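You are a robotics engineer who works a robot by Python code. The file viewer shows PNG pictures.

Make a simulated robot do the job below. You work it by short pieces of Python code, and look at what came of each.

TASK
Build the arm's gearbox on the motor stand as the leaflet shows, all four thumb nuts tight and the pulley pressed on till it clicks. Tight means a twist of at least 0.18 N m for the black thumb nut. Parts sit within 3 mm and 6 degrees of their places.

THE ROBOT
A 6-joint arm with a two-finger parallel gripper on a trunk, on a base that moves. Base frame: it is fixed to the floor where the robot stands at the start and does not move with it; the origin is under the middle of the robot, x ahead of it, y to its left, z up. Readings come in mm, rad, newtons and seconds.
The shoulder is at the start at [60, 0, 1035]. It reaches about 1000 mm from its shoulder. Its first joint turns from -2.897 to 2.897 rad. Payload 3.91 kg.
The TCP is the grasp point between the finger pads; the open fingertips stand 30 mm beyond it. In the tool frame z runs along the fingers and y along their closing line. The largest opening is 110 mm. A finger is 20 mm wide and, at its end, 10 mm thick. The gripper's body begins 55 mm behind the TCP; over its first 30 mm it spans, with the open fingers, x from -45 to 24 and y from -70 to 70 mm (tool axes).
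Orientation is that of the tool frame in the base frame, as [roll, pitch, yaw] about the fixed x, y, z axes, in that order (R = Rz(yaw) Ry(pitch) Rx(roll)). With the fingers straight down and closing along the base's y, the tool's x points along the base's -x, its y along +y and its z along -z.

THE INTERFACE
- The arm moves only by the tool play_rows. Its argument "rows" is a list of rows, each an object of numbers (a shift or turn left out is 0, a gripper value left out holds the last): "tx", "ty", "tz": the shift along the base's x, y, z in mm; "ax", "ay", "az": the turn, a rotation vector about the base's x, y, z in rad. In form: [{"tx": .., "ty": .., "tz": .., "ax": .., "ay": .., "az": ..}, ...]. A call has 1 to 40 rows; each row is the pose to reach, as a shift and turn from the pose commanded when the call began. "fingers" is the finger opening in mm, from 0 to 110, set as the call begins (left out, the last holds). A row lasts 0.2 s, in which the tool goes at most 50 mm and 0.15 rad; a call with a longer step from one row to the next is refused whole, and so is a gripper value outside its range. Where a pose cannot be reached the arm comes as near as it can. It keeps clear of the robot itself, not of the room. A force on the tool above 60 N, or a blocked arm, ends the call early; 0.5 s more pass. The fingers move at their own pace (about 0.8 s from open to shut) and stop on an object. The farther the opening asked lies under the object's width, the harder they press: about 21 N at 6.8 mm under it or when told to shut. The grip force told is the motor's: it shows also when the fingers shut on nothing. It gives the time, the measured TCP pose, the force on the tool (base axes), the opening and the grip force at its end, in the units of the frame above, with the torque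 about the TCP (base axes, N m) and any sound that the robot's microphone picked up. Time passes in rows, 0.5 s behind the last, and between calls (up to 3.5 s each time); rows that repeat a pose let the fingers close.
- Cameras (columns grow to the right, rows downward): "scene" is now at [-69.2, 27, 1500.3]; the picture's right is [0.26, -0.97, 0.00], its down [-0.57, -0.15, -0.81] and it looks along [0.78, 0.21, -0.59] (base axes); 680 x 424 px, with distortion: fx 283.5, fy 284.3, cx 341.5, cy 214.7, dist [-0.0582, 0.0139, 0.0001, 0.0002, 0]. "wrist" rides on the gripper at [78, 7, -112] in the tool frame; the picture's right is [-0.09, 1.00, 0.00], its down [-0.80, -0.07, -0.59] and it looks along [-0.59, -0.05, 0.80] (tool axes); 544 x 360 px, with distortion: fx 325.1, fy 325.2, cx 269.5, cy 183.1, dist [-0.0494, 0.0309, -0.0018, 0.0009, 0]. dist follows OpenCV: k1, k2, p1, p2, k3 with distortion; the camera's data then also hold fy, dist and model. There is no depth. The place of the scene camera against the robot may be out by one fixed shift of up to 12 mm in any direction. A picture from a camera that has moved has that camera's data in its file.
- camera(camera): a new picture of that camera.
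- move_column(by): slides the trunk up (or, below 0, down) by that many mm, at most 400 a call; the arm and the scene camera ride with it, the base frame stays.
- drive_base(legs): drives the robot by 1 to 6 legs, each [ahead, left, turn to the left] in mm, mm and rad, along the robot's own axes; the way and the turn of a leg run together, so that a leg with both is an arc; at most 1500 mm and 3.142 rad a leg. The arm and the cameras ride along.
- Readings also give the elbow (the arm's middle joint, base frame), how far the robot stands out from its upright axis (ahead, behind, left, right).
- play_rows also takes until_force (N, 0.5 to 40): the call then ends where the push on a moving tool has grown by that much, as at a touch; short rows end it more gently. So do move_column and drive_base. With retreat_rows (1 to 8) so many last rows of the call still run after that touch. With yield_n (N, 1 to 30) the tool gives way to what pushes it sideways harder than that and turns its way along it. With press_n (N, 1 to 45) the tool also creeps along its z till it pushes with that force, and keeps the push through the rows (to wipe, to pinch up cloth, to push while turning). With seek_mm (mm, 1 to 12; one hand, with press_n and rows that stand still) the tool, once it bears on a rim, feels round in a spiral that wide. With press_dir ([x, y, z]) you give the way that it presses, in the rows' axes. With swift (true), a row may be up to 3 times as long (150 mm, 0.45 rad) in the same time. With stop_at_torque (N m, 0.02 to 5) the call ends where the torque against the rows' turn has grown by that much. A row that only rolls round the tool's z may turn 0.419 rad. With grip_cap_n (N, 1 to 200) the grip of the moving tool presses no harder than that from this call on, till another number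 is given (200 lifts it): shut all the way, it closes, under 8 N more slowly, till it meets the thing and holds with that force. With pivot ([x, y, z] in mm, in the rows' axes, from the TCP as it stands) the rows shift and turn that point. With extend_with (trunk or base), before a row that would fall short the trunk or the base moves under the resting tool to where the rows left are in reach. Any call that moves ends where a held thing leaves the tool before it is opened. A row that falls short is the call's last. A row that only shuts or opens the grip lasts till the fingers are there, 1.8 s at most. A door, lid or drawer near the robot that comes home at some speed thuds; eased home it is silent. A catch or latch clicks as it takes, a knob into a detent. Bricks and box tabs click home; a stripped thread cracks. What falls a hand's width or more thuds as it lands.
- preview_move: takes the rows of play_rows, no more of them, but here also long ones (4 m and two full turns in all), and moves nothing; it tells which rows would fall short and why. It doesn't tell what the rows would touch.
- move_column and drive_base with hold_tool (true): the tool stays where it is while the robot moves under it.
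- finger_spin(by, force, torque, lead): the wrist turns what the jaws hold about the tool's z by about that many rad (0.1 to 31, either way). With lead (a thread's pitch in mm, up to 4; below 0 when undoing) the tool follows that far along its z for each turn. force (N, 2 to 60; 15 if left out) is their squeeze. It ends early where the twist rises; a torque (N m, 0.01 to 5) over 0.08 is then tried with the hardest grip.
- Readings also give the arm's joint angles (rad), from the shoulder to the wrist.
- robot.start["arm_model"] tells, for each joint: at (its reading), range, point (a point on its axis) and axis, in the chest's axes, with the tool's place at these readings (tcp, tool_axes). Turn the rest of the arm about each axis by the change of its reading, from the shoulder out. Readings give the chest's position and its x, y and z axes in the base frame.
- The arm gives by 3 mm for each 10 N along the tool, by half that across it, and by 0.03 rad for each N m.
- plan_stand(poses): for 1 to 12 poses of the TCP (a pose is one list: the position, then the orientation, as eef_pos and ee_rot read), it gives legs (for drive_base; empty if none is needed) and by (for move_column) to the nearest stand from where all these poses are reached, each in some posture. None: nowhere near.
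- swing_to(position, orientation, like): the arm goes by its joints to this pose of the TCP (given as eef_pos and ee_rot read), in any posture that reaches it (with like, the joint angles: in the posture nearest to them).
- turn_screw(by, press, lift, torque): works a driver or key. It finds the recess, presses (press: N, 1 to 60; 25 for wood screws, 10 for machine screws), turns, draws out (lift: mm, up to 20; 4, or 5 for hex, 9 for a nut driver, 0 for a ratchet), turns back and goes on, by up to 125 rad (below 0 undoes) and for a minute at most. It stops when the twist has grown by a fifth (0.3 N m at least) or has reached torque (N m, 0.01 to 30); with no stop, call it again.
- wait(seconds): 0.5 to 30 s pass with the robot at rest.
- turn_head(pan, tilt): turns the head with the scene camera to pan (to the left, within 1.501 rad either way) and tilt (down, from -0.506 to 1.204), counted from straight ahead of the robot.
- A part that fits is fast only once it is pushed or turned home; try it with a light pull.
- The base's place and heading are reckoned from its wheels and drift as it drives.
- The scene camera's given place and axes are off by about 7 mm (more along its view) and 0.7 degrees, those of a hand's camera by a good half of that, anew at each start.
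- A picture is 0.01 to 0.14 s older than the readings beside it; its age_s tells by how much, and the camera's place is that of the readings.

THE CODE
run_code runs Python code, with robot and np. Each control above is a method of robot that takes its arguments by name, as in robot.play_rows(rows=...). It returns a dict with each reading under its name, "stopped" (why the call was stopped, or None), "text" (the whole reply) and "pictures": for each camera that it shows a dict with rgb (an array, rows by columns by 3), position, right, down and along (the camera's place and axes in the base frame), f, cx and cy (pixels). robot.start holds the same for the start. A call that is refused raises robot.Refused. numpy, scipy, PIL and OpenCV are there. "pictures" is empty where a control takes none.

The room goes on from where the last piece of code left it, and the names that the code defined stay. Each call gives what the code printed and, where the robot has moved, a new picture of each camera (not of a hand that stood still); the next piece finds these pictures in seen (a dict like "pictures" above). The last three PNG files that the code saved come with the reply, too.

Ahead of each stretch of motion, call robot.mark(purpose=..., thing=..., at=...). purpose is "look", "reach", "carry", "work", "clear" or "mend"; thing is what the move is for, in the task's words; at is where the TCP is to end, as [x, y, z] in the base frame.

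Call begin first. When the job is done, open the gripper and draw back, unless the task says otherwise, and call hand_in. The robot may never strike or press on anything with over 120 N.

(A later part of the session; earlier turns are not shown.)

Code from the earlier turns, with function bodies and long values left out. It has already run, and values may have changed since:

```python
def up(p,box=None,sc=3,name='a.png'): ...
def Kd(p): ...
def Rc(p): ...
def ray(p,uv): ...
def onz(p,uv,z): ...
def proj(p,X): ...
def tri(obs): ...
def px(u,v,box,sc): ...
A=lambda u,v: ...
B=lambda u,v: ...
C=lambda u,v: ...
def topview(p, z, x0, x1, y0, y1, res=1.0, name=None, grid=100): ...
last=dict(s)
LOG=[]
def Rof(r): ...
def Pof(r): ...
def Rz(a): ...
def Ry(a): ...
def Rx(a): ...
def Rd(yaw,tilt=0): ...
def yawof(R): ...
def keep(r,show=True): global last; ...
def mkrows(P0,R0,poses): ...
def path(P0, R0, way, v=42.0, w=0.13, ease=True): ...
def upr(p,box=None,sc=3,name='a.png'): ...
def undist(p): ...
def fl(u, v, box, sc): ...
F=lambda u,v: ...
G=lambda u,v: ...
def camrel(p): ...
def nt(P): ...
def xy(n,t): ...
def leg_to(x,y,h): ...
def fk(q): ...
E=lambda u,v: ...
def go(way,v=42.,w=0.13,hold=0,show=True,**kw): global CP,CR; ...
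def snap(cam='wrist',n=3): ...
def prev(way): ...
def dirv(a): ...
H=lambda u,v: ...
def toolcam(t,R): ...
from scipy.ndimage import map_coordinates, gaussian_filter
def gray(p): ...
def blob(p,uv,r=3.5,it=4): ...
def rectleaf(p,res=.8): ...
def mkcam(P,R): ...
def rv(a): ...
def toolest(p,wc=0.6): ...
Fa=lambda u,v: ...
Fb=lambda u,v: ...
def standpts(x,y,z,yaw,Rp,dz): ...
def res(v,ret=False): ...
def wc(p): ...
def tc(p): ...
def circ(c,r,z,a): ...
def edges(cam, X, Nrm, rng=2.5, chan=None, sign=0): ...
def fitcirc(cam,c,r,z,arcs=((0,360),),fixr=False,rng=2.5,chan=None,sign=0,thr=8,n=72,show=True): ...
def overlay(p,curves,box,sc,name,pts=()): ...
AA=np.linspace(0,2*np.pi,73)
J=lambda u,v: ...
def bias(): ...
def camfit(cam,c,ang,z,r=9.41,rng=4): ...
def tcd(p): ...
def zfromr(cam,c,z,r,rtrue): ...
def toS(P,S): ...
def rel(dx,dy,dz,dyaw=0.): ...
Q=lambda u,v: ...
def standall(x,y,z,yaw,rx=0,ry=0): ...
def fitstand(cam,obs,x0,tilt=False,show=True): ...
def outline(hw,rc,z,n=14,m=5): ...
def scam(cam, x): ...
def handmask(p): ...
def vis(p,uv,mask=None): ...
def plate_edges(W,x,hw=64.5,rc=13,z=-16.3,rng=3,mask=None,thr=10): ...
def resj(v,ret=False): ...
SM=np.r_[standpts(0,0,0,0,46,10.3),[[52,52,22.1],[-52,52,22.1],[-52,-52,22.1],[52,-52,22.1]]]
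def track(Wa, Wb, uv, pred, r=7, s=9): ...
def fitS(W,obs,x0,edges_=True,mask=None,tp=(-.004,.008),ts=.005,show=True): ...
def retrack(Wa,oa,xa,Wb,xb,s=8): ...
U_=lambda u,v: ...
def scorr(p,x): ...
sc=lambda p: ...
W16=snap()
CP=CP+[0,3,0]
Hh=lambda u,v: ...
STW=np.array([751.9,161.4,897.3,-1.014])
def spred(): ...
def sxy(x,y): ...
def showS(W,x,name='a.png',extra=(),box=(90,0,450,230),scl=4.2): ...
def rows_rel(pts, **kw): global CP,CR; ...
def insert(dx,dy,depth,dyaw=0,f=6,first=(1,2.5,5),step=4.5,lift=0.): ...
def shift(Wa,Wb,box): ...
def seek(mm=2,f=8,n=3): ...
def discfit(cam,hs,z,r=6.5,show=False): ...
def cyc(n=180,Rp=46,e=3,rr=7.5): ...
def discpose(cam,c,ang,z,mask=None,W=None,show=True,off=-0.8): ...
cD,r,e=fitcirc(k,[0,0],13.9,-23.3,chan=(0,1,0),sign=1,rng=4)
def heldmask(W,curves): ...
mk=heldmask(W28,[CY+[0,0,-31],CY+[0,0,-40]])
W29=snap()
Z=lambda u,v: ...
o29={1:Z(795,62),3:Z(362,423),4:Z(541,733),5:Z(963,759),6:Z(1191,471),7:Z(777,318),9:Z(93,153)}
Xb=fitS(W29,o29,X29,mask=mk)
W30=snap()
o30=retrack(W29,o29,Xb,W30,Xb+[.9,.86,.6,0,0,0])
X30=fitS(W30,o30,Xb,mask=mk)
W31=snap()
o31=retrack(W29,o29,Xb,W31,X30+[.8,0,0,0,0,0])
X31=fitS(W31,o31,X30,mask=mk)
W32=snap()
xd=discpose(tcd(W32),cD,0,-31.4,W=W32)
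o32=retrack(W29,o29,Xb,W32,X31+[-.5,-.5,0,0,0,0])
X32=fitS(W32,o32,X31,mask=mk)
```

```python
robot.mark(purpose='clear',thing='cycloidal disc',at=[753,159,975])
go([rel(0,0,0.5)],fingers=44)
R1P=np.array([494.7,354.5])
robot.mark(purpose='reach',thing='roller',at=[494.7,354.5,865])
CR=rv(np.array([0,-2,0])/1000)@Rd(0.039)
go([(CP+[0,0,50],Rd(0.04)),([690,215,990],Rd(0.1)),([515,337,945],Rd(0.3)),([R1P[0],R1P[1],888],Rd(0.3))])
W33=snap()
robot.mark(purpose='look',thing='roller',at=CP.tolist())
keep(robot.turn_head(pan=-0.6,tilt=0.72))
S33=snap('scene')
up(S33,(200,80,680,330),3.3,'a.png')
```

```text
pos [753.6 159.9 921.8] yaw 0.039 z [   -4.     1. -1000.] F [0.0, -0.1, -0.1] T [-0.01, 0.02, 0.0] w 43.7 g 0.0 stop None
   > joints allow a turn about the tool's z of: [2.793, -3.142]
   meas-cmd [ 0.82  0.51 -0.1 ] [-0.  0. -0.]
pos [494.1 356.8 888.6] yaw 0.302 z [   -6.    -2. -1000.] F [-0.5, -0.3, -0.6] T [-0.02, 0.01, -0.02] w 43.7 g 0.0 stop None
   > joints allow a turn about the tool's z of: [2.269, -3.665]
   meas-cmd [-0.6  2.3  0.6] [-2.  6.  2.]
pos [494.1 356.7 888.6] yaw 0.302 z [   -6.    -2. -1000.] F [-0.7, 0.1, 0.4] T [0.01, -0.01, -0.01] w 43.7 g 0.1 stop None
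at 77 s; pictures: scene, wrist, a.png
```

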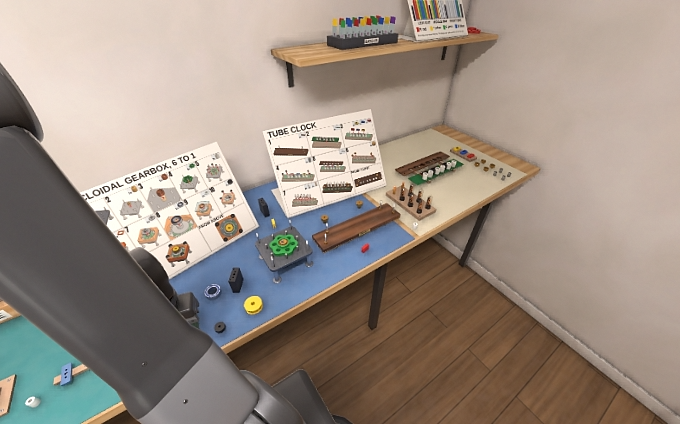

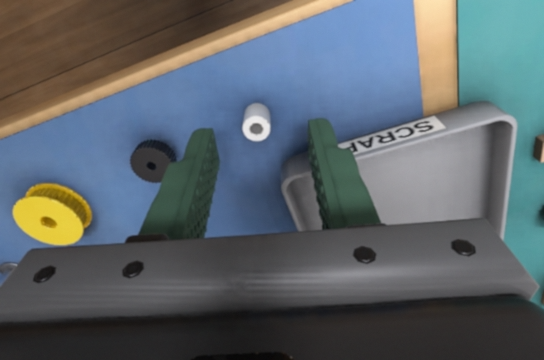

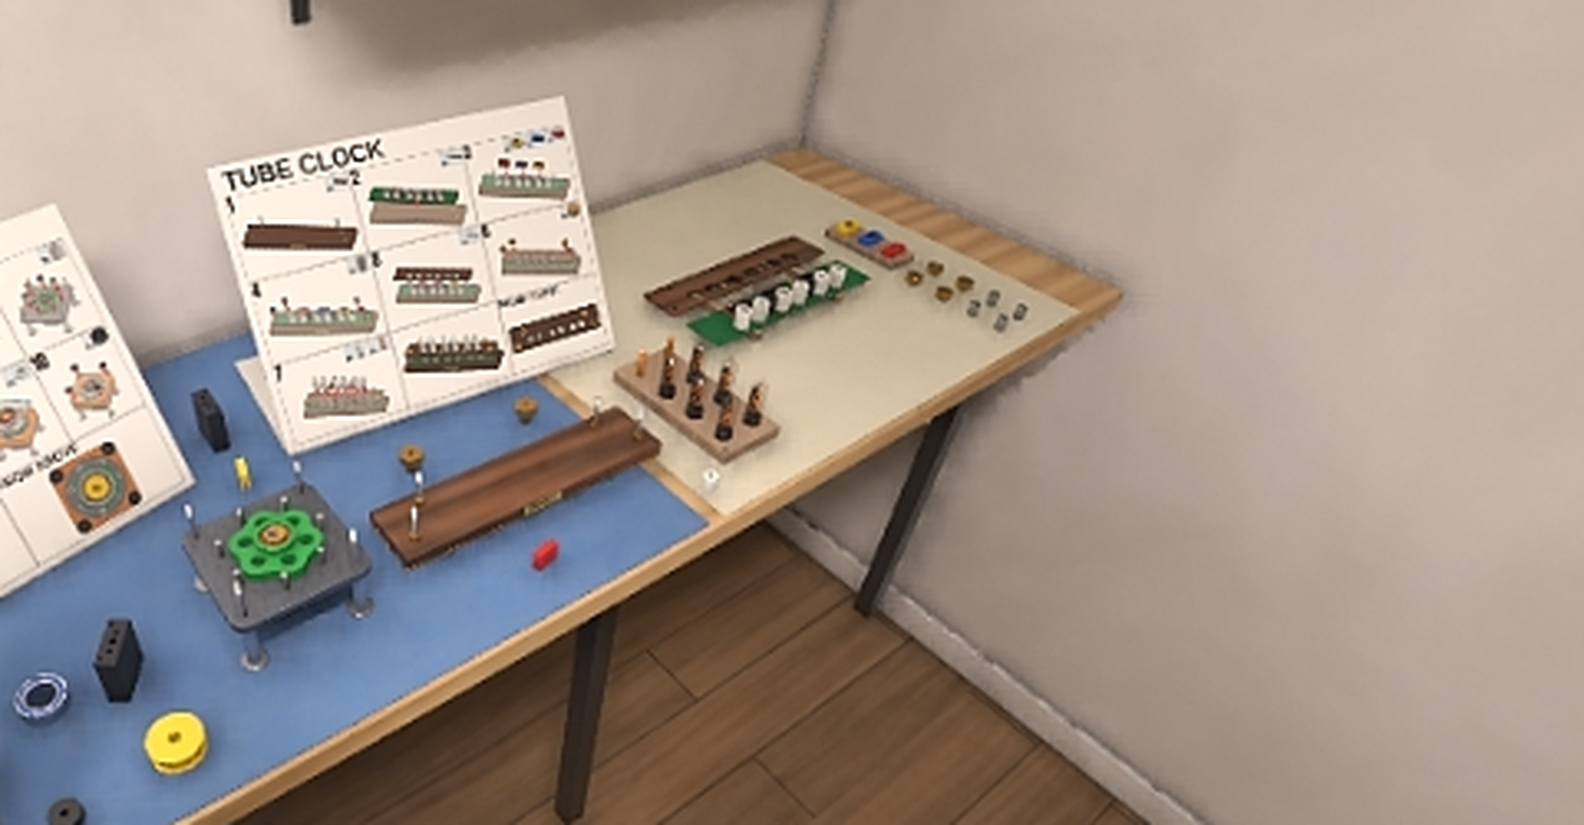

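```python
def findroller(W,z,guess=(0,0),rad=45,show=True):
    k=tcd(W);im=W['rgb'].astype(float);g=gaussian_filter(im.min(2),.6)
    a=np.linspace(0,2*np.pi,16,endpoint=False);best=None
    xs=np.arange(-rad,rad+.1,.8);X,Y=np.meshgrid(xs+guess[0],xs+guess[1]);Cn=np.c_[X.ravel(),Y.ravel(),np.full(X.size,z)]
    def ring(r):
        P=(Cn[:,None]+np.c_[r*np.cos(a),r*np.sin(a),0*a][None]).reshape(-1,3);uv=proj(k,P)
        return map_coordinates(g,[uv[:,1],uv[:,0]],order=1,mode='nearest').reshape(len(Cn),-1)
    r5=ring(5.3);sco=np.percentile(r5,15,axis=1)*1.3-ring(1.7).mean(1)*.8-ring(9.3).mean(1)*.5
    i=sco.argmax();c=Cn[i,:2]
    h,rh,_=fitcirc(k,c,3.2,z,chan=(1,1,1),sign=1,show=False,rng=2)
    c,r,_=fitcirc(k,h,7.45,z,arcs=((-80,80),),chan=(1,1,1),sign=-1,show=False,rng=2,fixr=True)
    if show: print('roller score %.0f hole'%sco[i],h,'r %.2f'%rh,'outer',c)
    return h,sco[i]
z=841-toolest(W33)[0][2];h,_=findroller(W33,z)
k=tcd(W33);print(z,onz(k,np.array([(283,180),(290,160),(335,145)]),850-888.),onz(k,np.array([(283,180),(290,160),(335,145)]),840-888.))
fitcirc(k,h,7.45,z-18,arcs=((130,230),),fixr=True)
overlay(W33,[proj(k,circ(h,7.45,z,AA)),proj(k,circ(h,7.45,z-18,AA))],(200,80,350,220),8,'a.png')
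```

```text
roller score 160 hole [ 1.82 -3.52] r 3.36 outer [ 1.87 -3.56]
-47.454917347290916 [[ 30.1    9.01 -38.  ]
 [ 17.18  13.6  -38.  ]
 [ 10.05  37.47 -38.  ]] [[ 37.37   8.92 -48.  ]
 [ 23.59  13.82 -48.  ]
 [ 15.97  39.31 -48.  ]]
circ c [ 2.31 -3.68] r 7.45 z -65.5 n 20/20 rms 0.04
at 77 s; pictures: a.png
```

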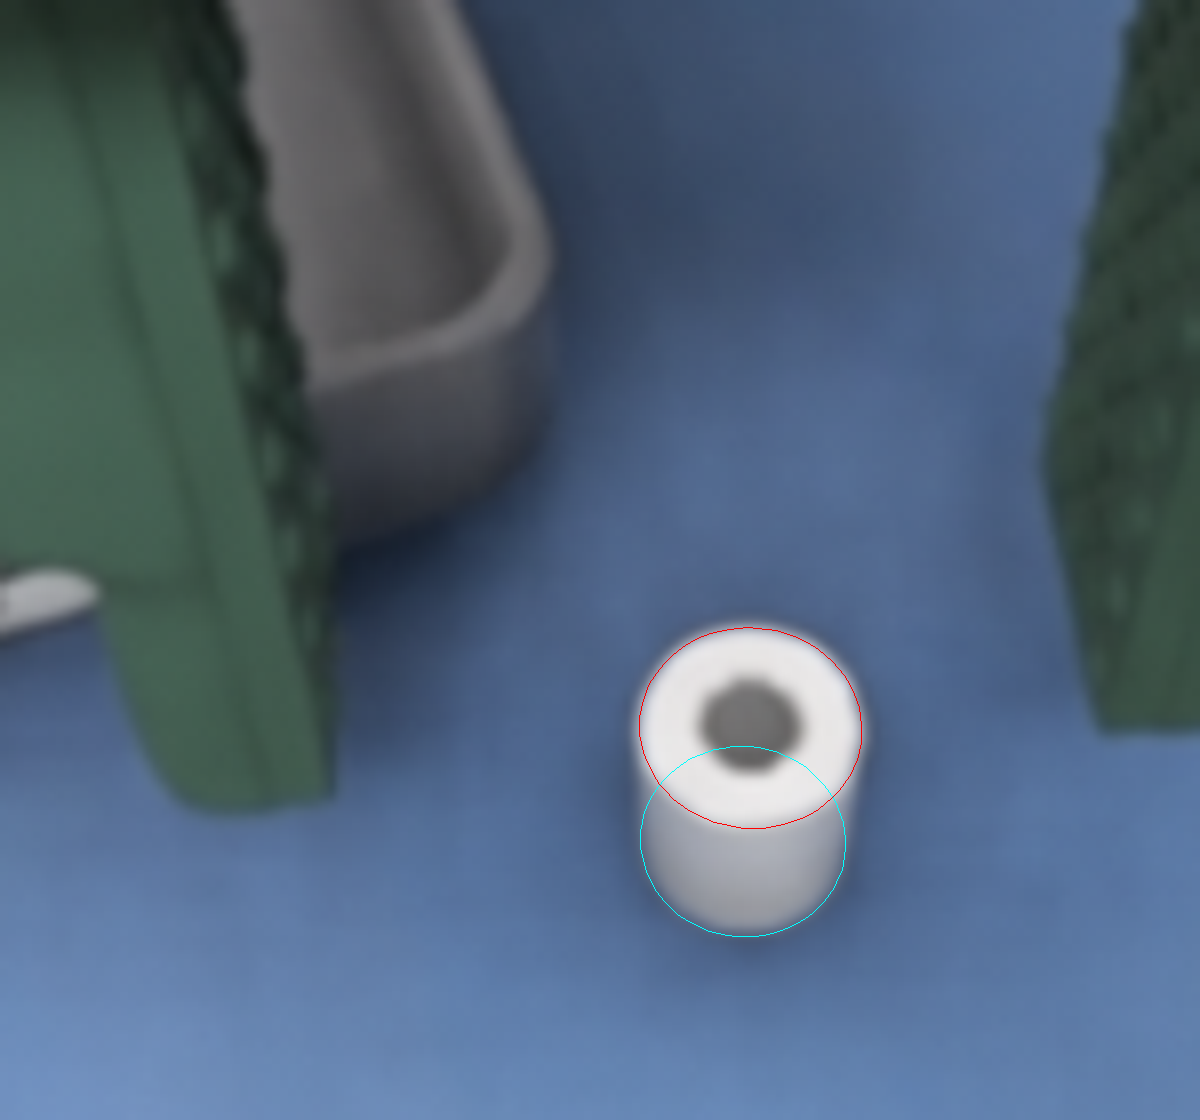

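```python
ZG=-24.0   # roller top in the hand
def griproller(h,z,yaw=None,opening=28):
    P,_=rel(h[0],h[1],z-ZG);R=CR if yaw is None else Rz(yaw-yawof(CR))@CR
    robot.mark(purpose='reach',thing='roller',at=P.tolist())
    go([(np.r_[P[:2],P[2]+min(12,CP[2]-P[2]-3)],R),(P,R)],v=14,fingers=opening)
    W=snap();h,sco=findroller(W,ZG,rad=25)
    if sco<60 or abs(h[0])>3.5 or abs(h[1])>3: print('NOT centred');return None
    go([(CP,CR)],fingers=0)
    W=snap();h,sco=findroller(W,ZG,rad=6);return h
hR=griproller(h,z,0.6)
W34=LOG[-1];k=tcd(W34)
overlay(W34,[proj(k,circ(hR,7.45,ZG,AA)),proj(k,circ(hR,7.45,ZG-18,AA))],(205,95,325,215),9,'a.png')
```

```text
pos [496.9 350.8 862.6] yaw 0.600 z [   -6.     4. -1000.] F [0.3, -0.8, 0.4] T [0.0, 0.0, 0.0] w 27.6 g 0.1 stop None
   > joints allow a turn about the tool's z of: [2.618, -3.316]
   meas-cmd [-0.58 -0.87 -1.95] [ 4.  6. -0.]
roller score 138 hole [1.74 2.56] r 3.36 outer [1.8  2.47]
pos [497.5 351.6 863.8] yaw 0.599 z [   -5.     2. -1000.] F [-0.6, 0.0, -1.0] T [0.0, 0.03, 0.0] w 13.6 g 20.5 stop None
   > mean force: [0.14, -0.09, 0.04]
   > joints allow a turn about the tool's z of: [2.618, -3.316]
   meas-cmd [ 0.02 -0.07 -0.75] [ 2.  5. -1.]
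roller score 79 hole [0.77 0.25] r 3.41 outer [0.85 0.24]
at 79 s; pictures: scene, wrist, a.png
```

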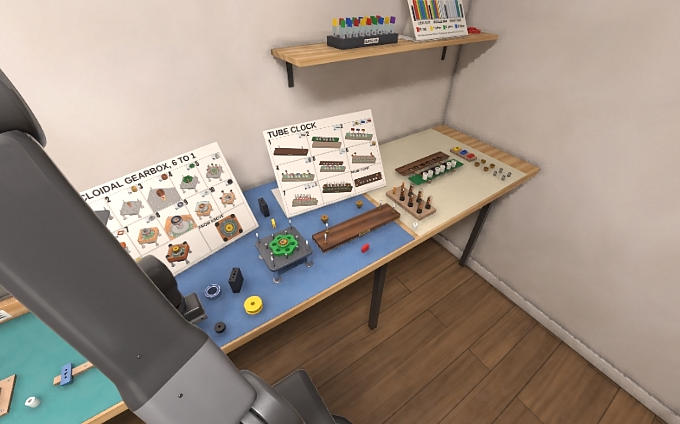

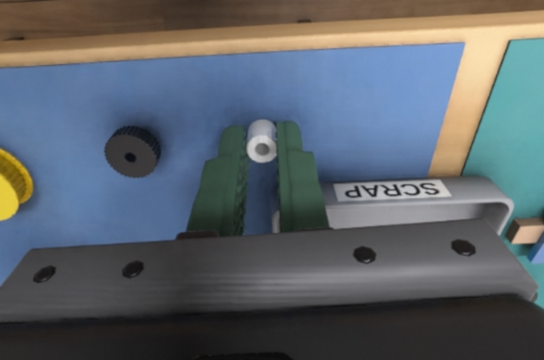

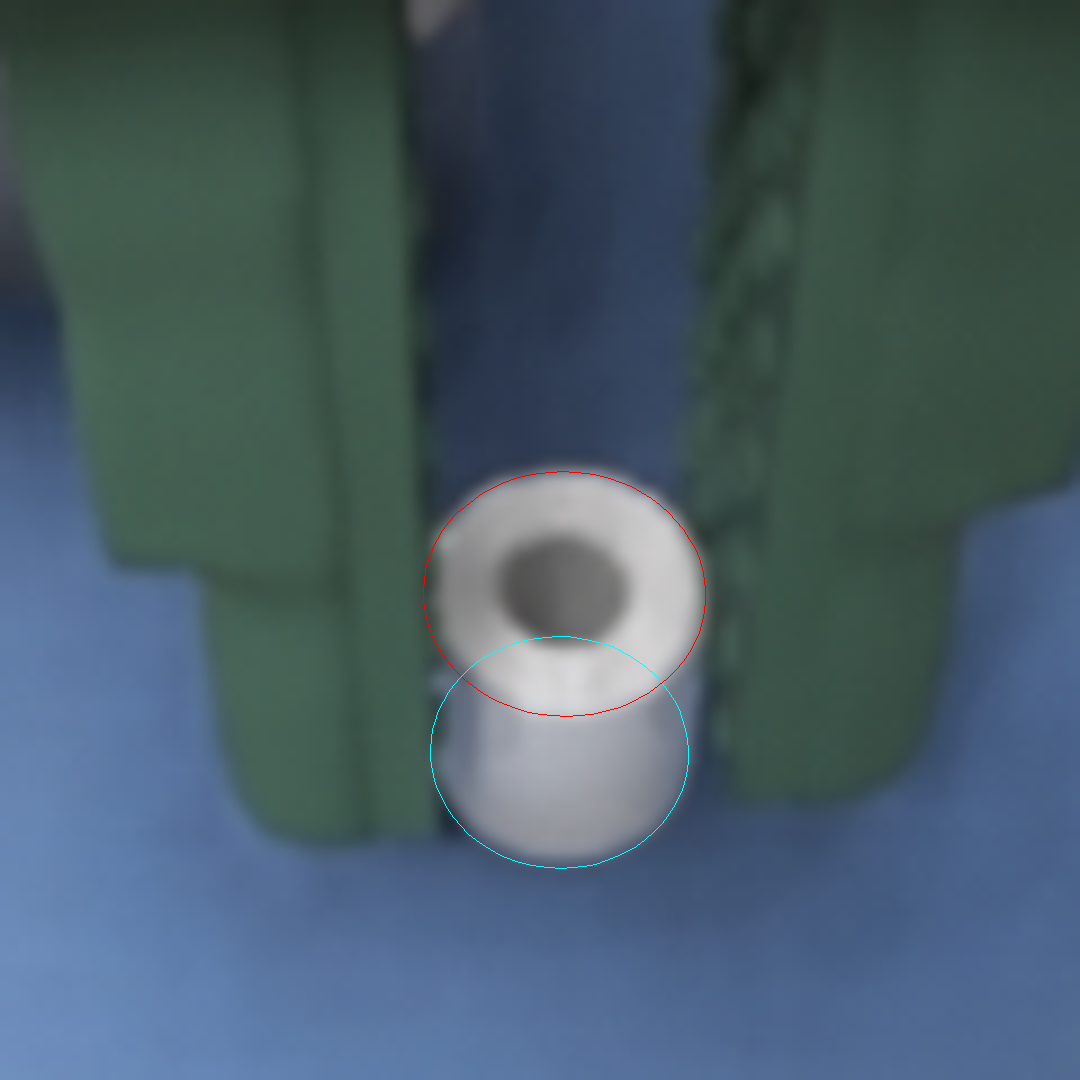

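```python
def upd(X):
    # keep the stand's place in the commanded frame up to date
    global STW
    y=yawof(CR);P=CP+Rz(y)@X[:3];STW=np.r_[.5*STW[:3]+.5*P,.7*STW[3]+.3*(X[3]+y)];print('stand now',P,'%.4f'%(X[3]+y))
def pin_off(W,X,q,h,zb):
    R=rv([X[4],X[5],0])@Rz(X[3]);p=X[:3]+R@SM[q];return p[:2]-h,p[2]-zb
def carry_roller(q,yaw,h,vias):
    T=sxy(*SM[q][:2])-(Rz(yaw)@[h[0],h[1],0])[:2]
    robot.mark(purpose='carry',thing='roller',at=[T[0],T[1],922])
    go(vias+[([T[0],T[1],972],Rd(yaw)),([T[0],T[1],STW[2]+44.5],Rd(yaw))])
    W=snap();h,_=findroller(W,ZG,rad=5)
    X=fitS(W,{},spred());upd(X);o,dz=pin_off(W,X,q,h,-41);print('offset',o,'gap',-dz)
    showS(W,X);return W,X,h,o,dz
STW=np.array([752.0,161.0,897.5,-1.014])
W35,X35,hR,o,dz=carry_roller(2,0.6,hR,[(CP+[0,0,45],CR),([560,320,965],Rd(.6)),([710,225,990],Rd(.6))])
```

```text
pos [785.4 191.5 942.8] yaw 0.598 z [   -3.     1. -1000.] F [0.0, 0.3, 0.9] T [0.03, 0.03, 0.04] w 13.6 g 20.9 stop None
   > joints allow a turn about the tool's z of: [3.316, -2.618]
   meas-cmd [ 1.23 -1.25  0.8 ] [ 1.  3. -2.]
roller score 34 hole [0.93 0.36] r 3.48 outer [0.72 0.15]
stand [-44.32  -5.54 -44.64] mrad [-1610.1    -4.6     4.2] pts [] edges (25, np.float64(0.06))
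stand now [750.72 163.16 897.36] -1.0101
offset [-0.03  2.57] gap 3.8687271644478187
at 82 s; pictures: scene, wrist, a.png
```

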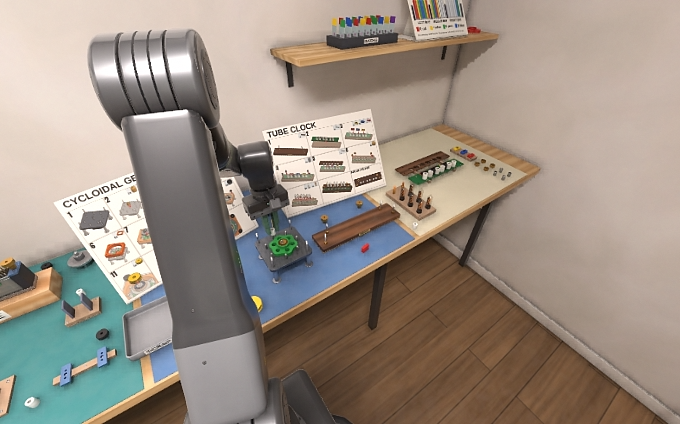

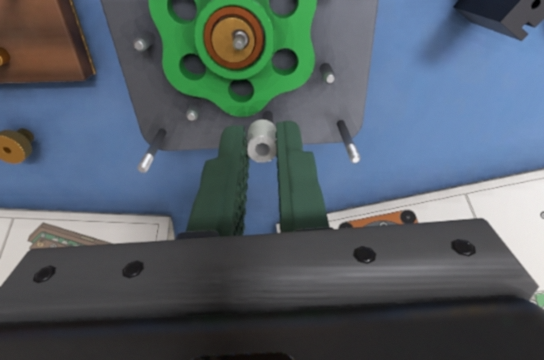

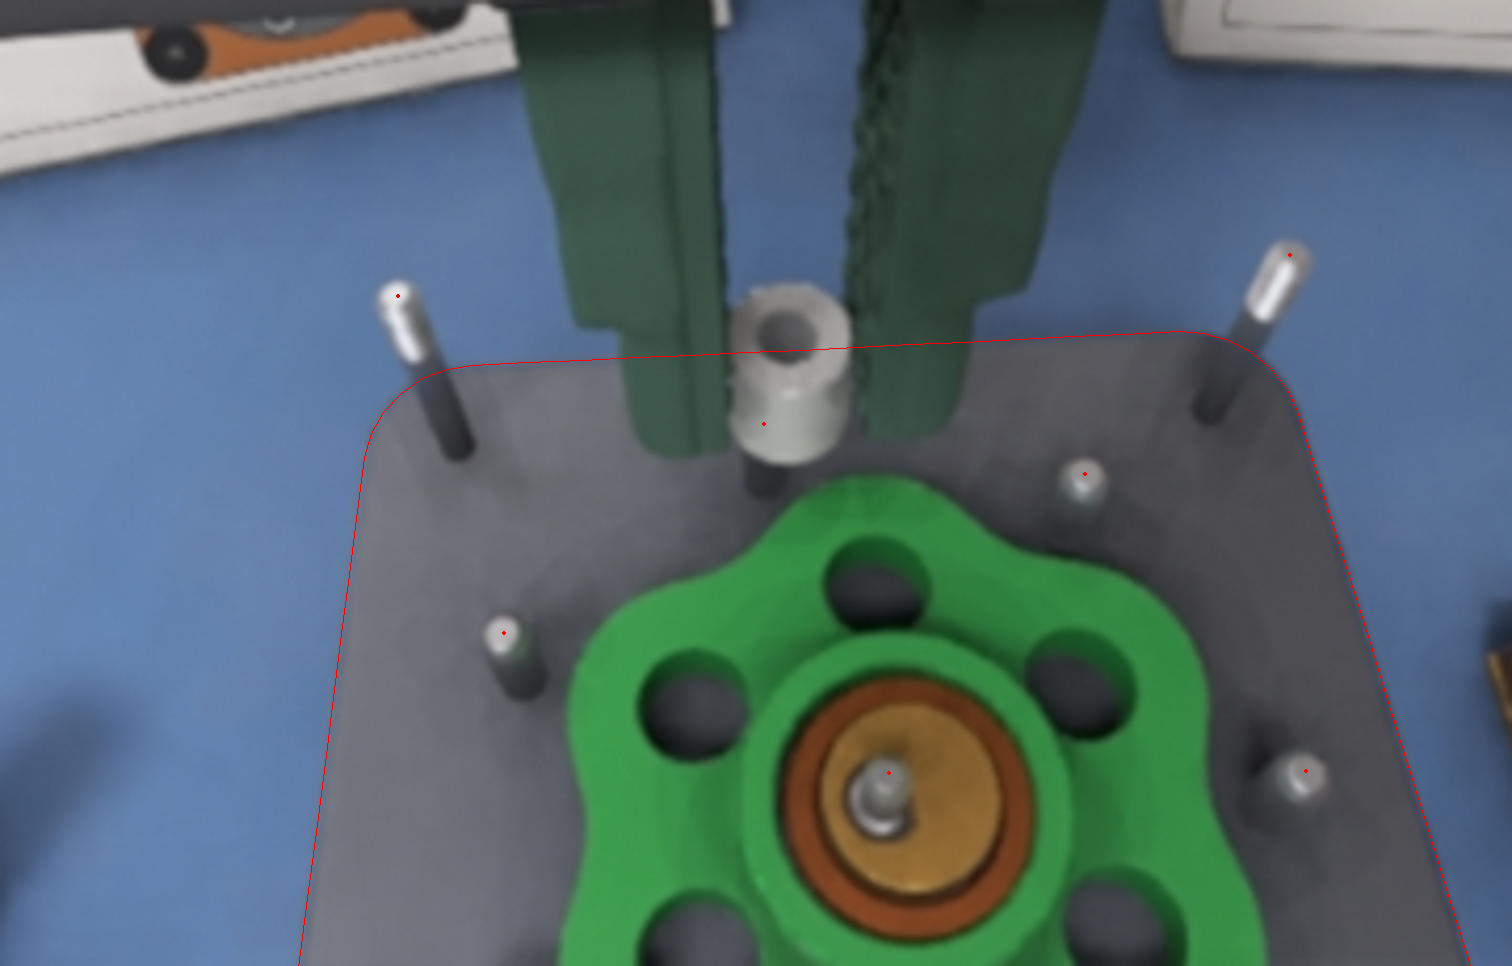

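```python
def put_roller(q,o,dz,X):
    robot.mark(purpose='work',thing='roller',at=(CP+[0,0,dz-16]).tolist())
    z0=CP[2];depth=-dz+16
    r=insert(o[0],o[1],depth+1.2,lift=0,first=(-dz*.6,-dz+1,-dz+3),f=6)
    went=z0-CP[2]
    if r['stopped'] and went<depth-3:
        seek(2);went=z0-CP[2]
    W=snap();X=fitS(W,{},X+[-o[0],-o[1],went-.5,0,0,0]);h,_=findroller(W,ZG,rad=5)
    o2,dz2=pin_off(W,X,q,h,-41);print('pin-bore',o2,'engaged %.1f of 16'%dz2)
    upr(W,(205,95,325,215),7,'b.png');return dz2
put_roller(2,o+[.1,.05],dz,X35)
```

```text
pos [782.3 194.5 924.1] yaw 0.598 z [   -3.     1. -1000.] F [-0.2, -0.2, -0.4] T [0.03, 0.04, 0.03] w 13.6 g 20.4 stop stopped in row 9: the force on the tool changed by as much as was asked; the commanded pose now lies on the row's line, as far along as the tool got
   > joints allow a turn about the tool's z of: [3.316, -2.618]
   > stopped in row 9: the force on the tool changed by as much as was asked; the commanded pose now lies on the row's line, as far along as the tool got
down 17.9 of 21.1
stand [-43.85  -8.78 -25.97] mrad [-1611.2    -3.5     1.9] pts [] edges (27, np.float64(0.08))
roller score 30 hole [0.83 0.38] r 3.46 outer [0.82 0.15]
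pin-bore [ 0.54 -0.74] engaged 14.9 of 16
at 85 s; pictures: scene, wrist, b.png
```

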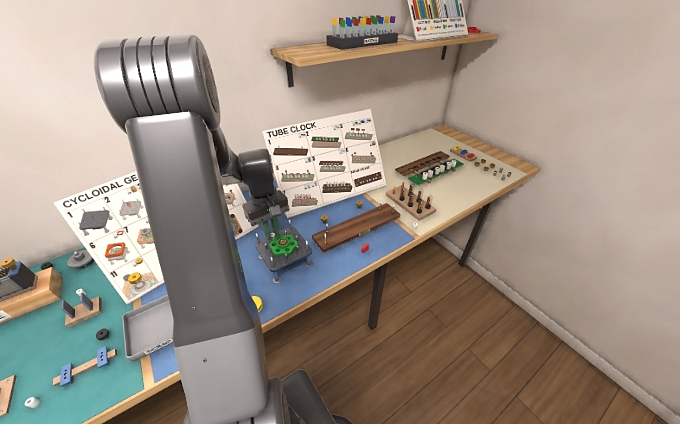

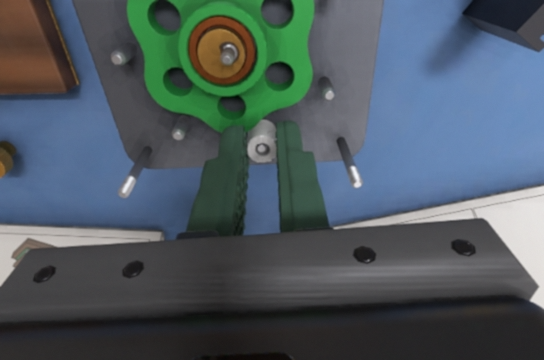

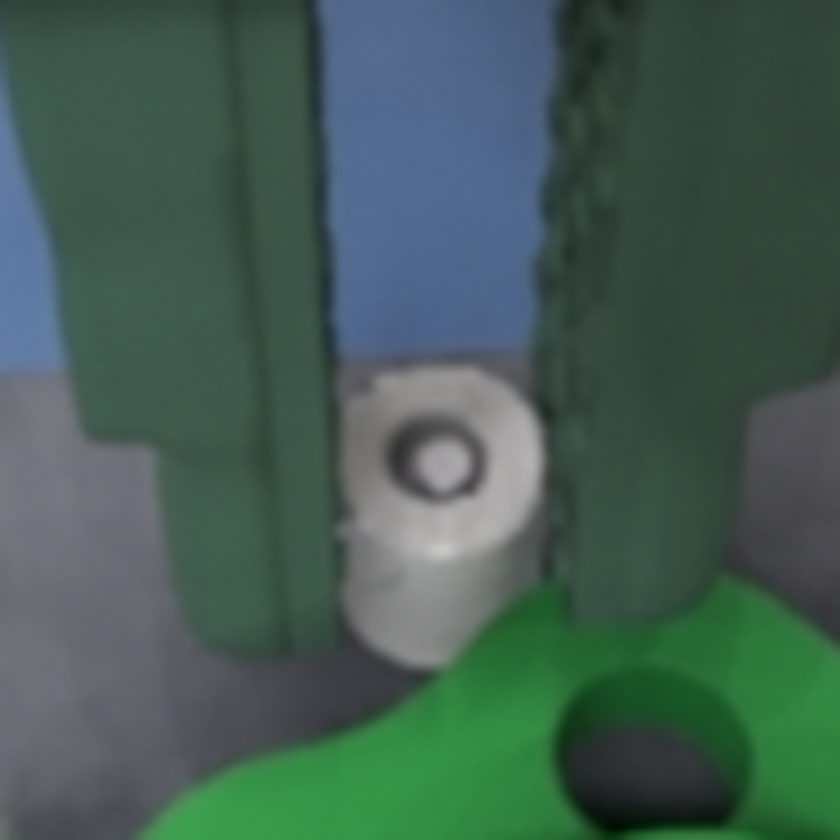

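```python
V=lambda u,v:px(u,v,(200,80),3.3)
s33=sc(S33)
print('r4',onz(s33,V(711,476),841))
b=onz(s33,V(724,434),838);print('tube',b,[(z,proj(s33,[b[0],b[1],z]).round(1)) for z in(880,900,920)],V(727,400))
print('rack corner',onz(wc(W16),(236,214),823))
b=onz(wc(W16),(431,160),850);print('rod',b,[(z,proj(wc(W16),[b[0],b[1],z]).round(1)) for z in(880,890,900)])
def release(w=26,thing='roller'):
    robot.mark(purpose='clear',thing=thing,at=(CP+[0,0,50]).tolist())
    go([rel(0,0,0)],fingers=w,show=False)
release()
robot.mark(purpose='reach',thing='roller',at=[876,-260,865])
CR=Rd(0.598)
go([(CP+[0,0,52],Rd(0.58)),([800,60,995],Rd(0.1)),([868,-245,960],Rd(-0.7)),([874,-259,888],Rd(-0.7))],fingers=28)
W36=snap();S36=snap('scene');z=841-toolest(W36)[0][2];h,_=findroller(W36,z)
```

```text
r4 [ 874.96 -249.77  841.  ]
tube [ 943.63 -280.98  838.  ] [(880, array([421.2, 201.8])), (900, array([422.3, 197.2])), (920, array([423.4, 192.5]))] (419.9545454545455, 200.86363636363637)
rack corner [ 910.87 -286.72  823.  ]
rod [ 951.17 -150.76  850.  ] [(880, array([453.3, 190.3])), (890, array([462.1, 202.3])), (900, array([471.8, 215.5]))]
pos [ 876.1 -260.2  888.7] yaw -0.699 z [   -3.     1. -1000.] F [-0.4, -0.1, -0.3] T [-0.01, -0.02, 0.03] w 28.1 g 0.0 stop None
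   > joints allow a turn about the tool's z of: [2.793, -3.142]
   meas-cmd [ 2.1 -1.2  0.7] [1. 3. 1.]
roller score 110 hole [1.31 2.35] r 3.39 outer [1.19 2.39]
at 89 s; pictures: scene, wrist
```

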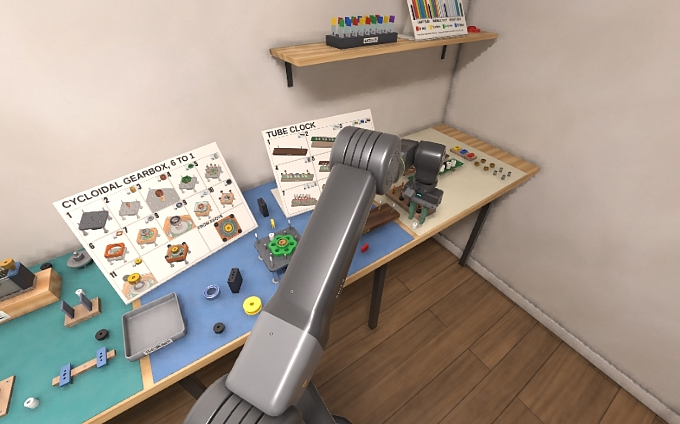

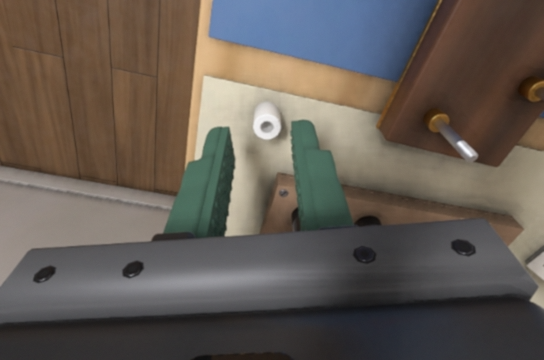

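```python
hR=griproller(h,z,None)
if hR is not None:
    W37,X37,hR,o,dz=carry_roller(6,-1.0,hR,[(CP+[0,0,50],CR),([858,-215,970],Rd(-.75)),([770,50,990],Rd(-.95))])
```

```text
pos [ 875.8 -258.8  865.3] yaw -0.699 z [   -3.     1. -1000.] F [0.1, -0.6, 0.2] T [0.01, -0.01, -0.01] w 28.1 g 0.1 stop None
   > joints allow a turn about the tool's z of: [2.793, -3.142]
   meas-cmd [-0.71 -0.75  1.16] [1. 3. 1.]
roller score 134 hole [0.99 0.46] r 3.43 outer [0.92 0.44]
pos [ 875.9 -259.3  865. ] yaw -0.699 z [   -5.     1. -1000.] F [-0.1, -0.1, 0.1] T [0.01, -0.01, 0.02] w 13.4 g 20.9 stop None
   > mean force: [0.11, 0.03, 0.12]
   > joints allow a turn about the tool's z of: [2.793, -3.142]
   meas-cmd [-0.61 -1.25  0.86] [1. 5. 1.]
roller score 38 hole [0.73 0.33] r 3.34 outer [0.76 0.29]
pos [736.1 118.6 942. ] yaw -0.996 z [   -2.     2. -1000.] F [-0.3, -0.1, 0.4] T [0.02, 0.01, -0.05] w 13.4 g 21.1 stop None
   > joints allow a turn about the tool's z of: [1.92, -4.014]
   meas-cmd [ 0.74 -0.54  0.07] [2. 2. 4.]
roller score 22 hole [0.68 0.17] r 3.33 outer [0.77 0.32]
stand [-27.28  36.52 -44.54] mrad [-17.5  -1.6   5.3] pts [] edges (29, np.float64(0.08))
stand now [751.36 161.83 897.39] -1.0175
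offset [ 0.09 -0.11] gap 3.6262873433656324
at 94 s; pictures: scene, wrist, a.png
```

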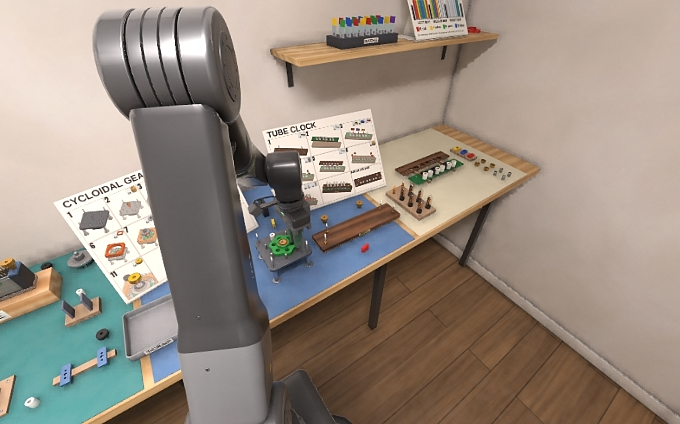

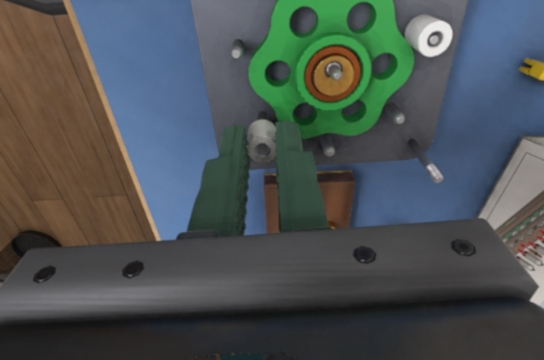

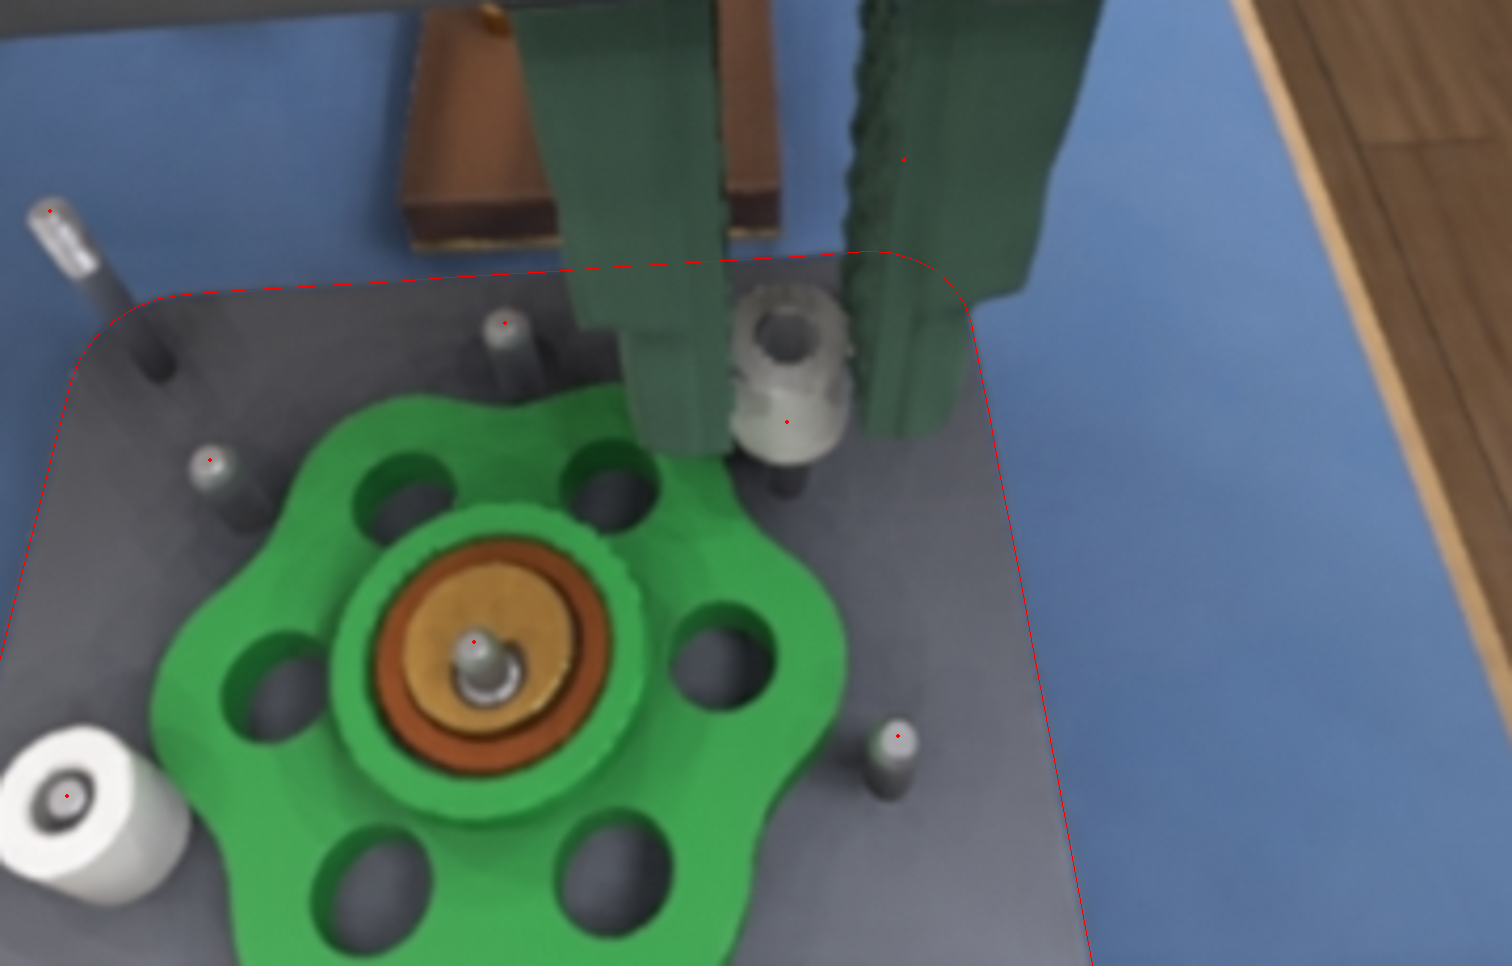

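```python
e=put_roller(6,o+[-.3,0],dz,X37)
```

```text
pos [735.9 118.7 928. ] yaw -0.996 z [   -2.     2. -1000.] F [-0.8, 0.8, 0.5] T [0.05, 0.03, 0.01] w 13.4 g 21.1 stop stopped in row 9: the force on the tool changed by as much as was asked; the commanded pose now lies on the row's line, as far along as the tool got
   > joints allow a turn about the tool's z of: [1.92, -4.014]
   > stopped in row 9: the force on the tool changed by as much as was asked; the commanded pose now lies on the row's line, as far along as the tool got
down 13.9 of 20.8
pos [735.  118.9 923. ] yaw -0.995 z [    7.    12. -1000.] F [1.3, 4.3, 0.5] T [0.14, -0.01, 0.02] w 13.4 g 20.9 stop stopped in row 3: it sank and bears again, or is held from two sides; the commanded pose is now the measured one
   > mean force: [-0.19, 2.45, 7.53]
   > joints allow a turn about the tool's z of: [1.92, -4.014]
   > the tool went since the first touch: [-0.4, -0.3, 0.4]
   > stopped in row 3: it sank and bears again, or is held from two sides; the commanded pose is now the measured one
sank 5.0 t 105.8
stand [-26.52  36.81 -27.62] mrad [-15.7  -9.    3. ] pts [] edges (26, np.float64(0.12))
roller score 39 hole [0.81 0.36] r 3.46 outer [0.84 0.4 ]
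pin-bore [0.78 0.04] engaged 13.6 of 16
at 106 s; pictures: scene, wrist, b.png
```

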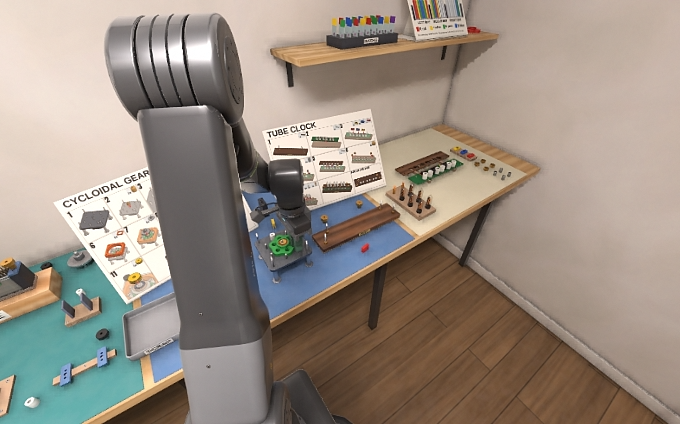

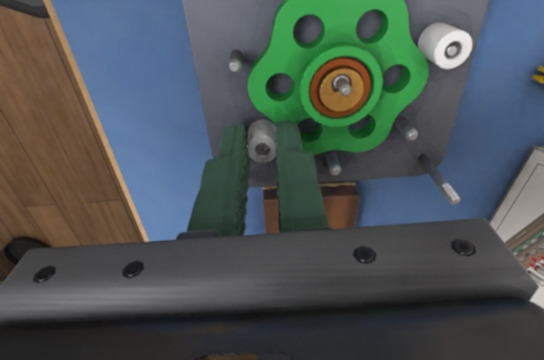

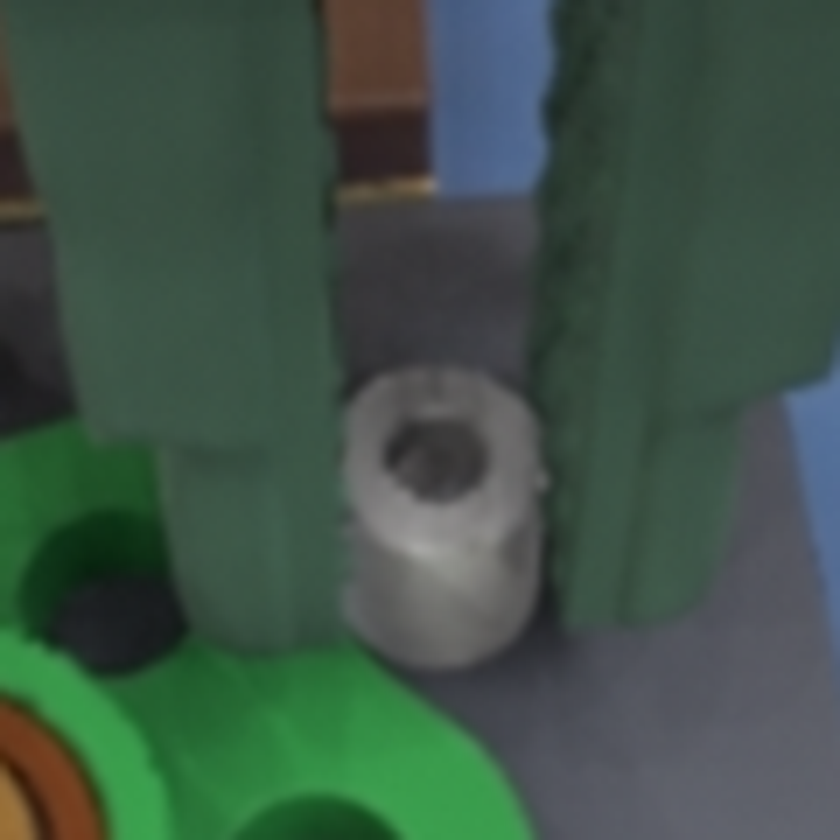

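```python
W38=LOG[-1];X38=fitS(W38,{},X37+[0,0,18,0,0,0]);showS(W38,X38,box=(150,0,500,230),scl=4.4)
c=scam(tcd(W38),X38);xd=discpose(c,[3,0],0,-6.8,W=W38)
c=scam(tcd(W37),X37);xd=discpose(c,[3,0],0,-6.8,W=W37)
c=scam(tcd(W35),X35);xd=discpose(c,[3,0],0,-6.8,W=W35)
```

```text
stand [-26.52  36.8  -27.62] mrad [-15.7  -8.9   2.9] pts [] edges (26, np.float64(0.12))
disc [2.31 0.14] ang -0.0002 z -6.9 n 91 med 0.10
disc [ 2.52 -0.03] ang 0.0004 z -7.1 n 93 med 0.09
disc [ 2.51 -0.21] ang -0.0003 z -7.0 n 110 med 0.08
at 106 s; pictures: a.png
```

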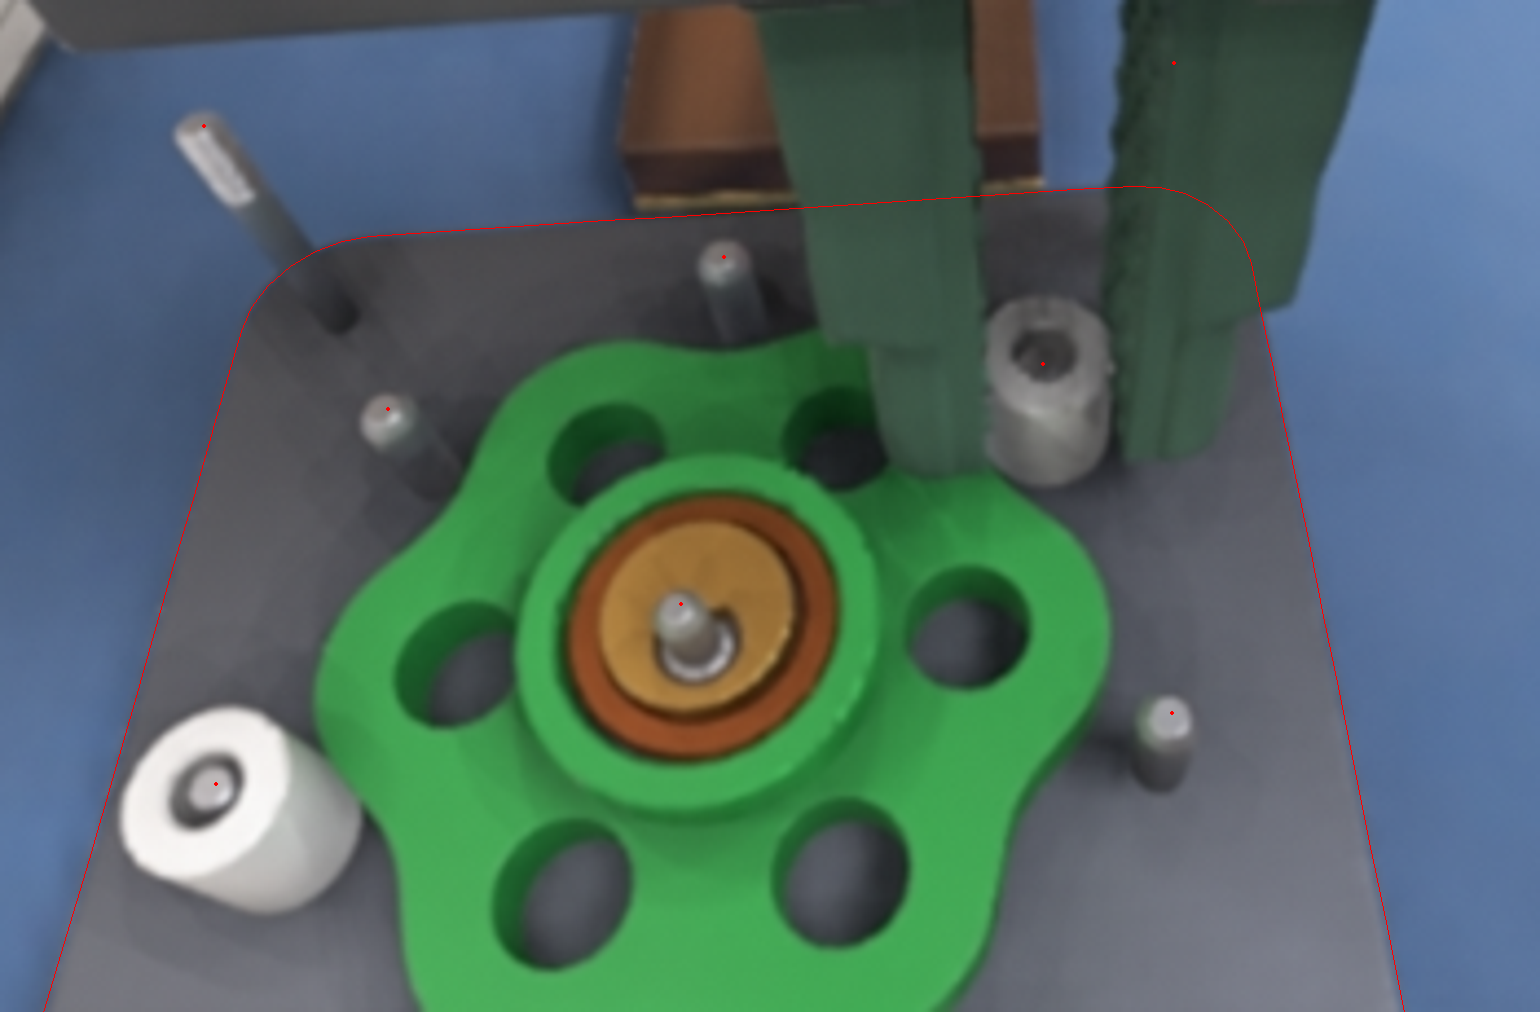

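```python
release()
robot.mark(purpose='reach',thing='roller',at=[376,643,865])
CR=Rof(last)
go([(CP+[0,0,52],Rd(-.97)),([690,210,995],Rd(-0.6)),([520,480,990],Rd(0.2)),([385,632,940],Rd(0.7)),([376,642.5,888],Rd(0.7))],fingers=28)
W39=snap();S39=snap('scene');z=841-toolest(W39)[0][2];h,_=findroller(W39,z)
up(S39,(245,215,325,285),12,'a.png')
```

```text
pos [376.1 641.1 889. ] yaw 0.697 z [    6.    -2. -1000.] F [-0.3, -0.3, -0.3] T [0.04, 0.02, 0.02] w 28.1 g 0.0 stop None
   > joints allow a turn about the tool's z of: [2.094, -3.665]
   meas-cmd [ 0.1 -1.4  1. ] [-2. -6. -3.]
roller score 135 hole [2.12 0.92] r 3.34 outer [2.13 0.93]
at 112 s; pictures: scene, wrist, a.png
```

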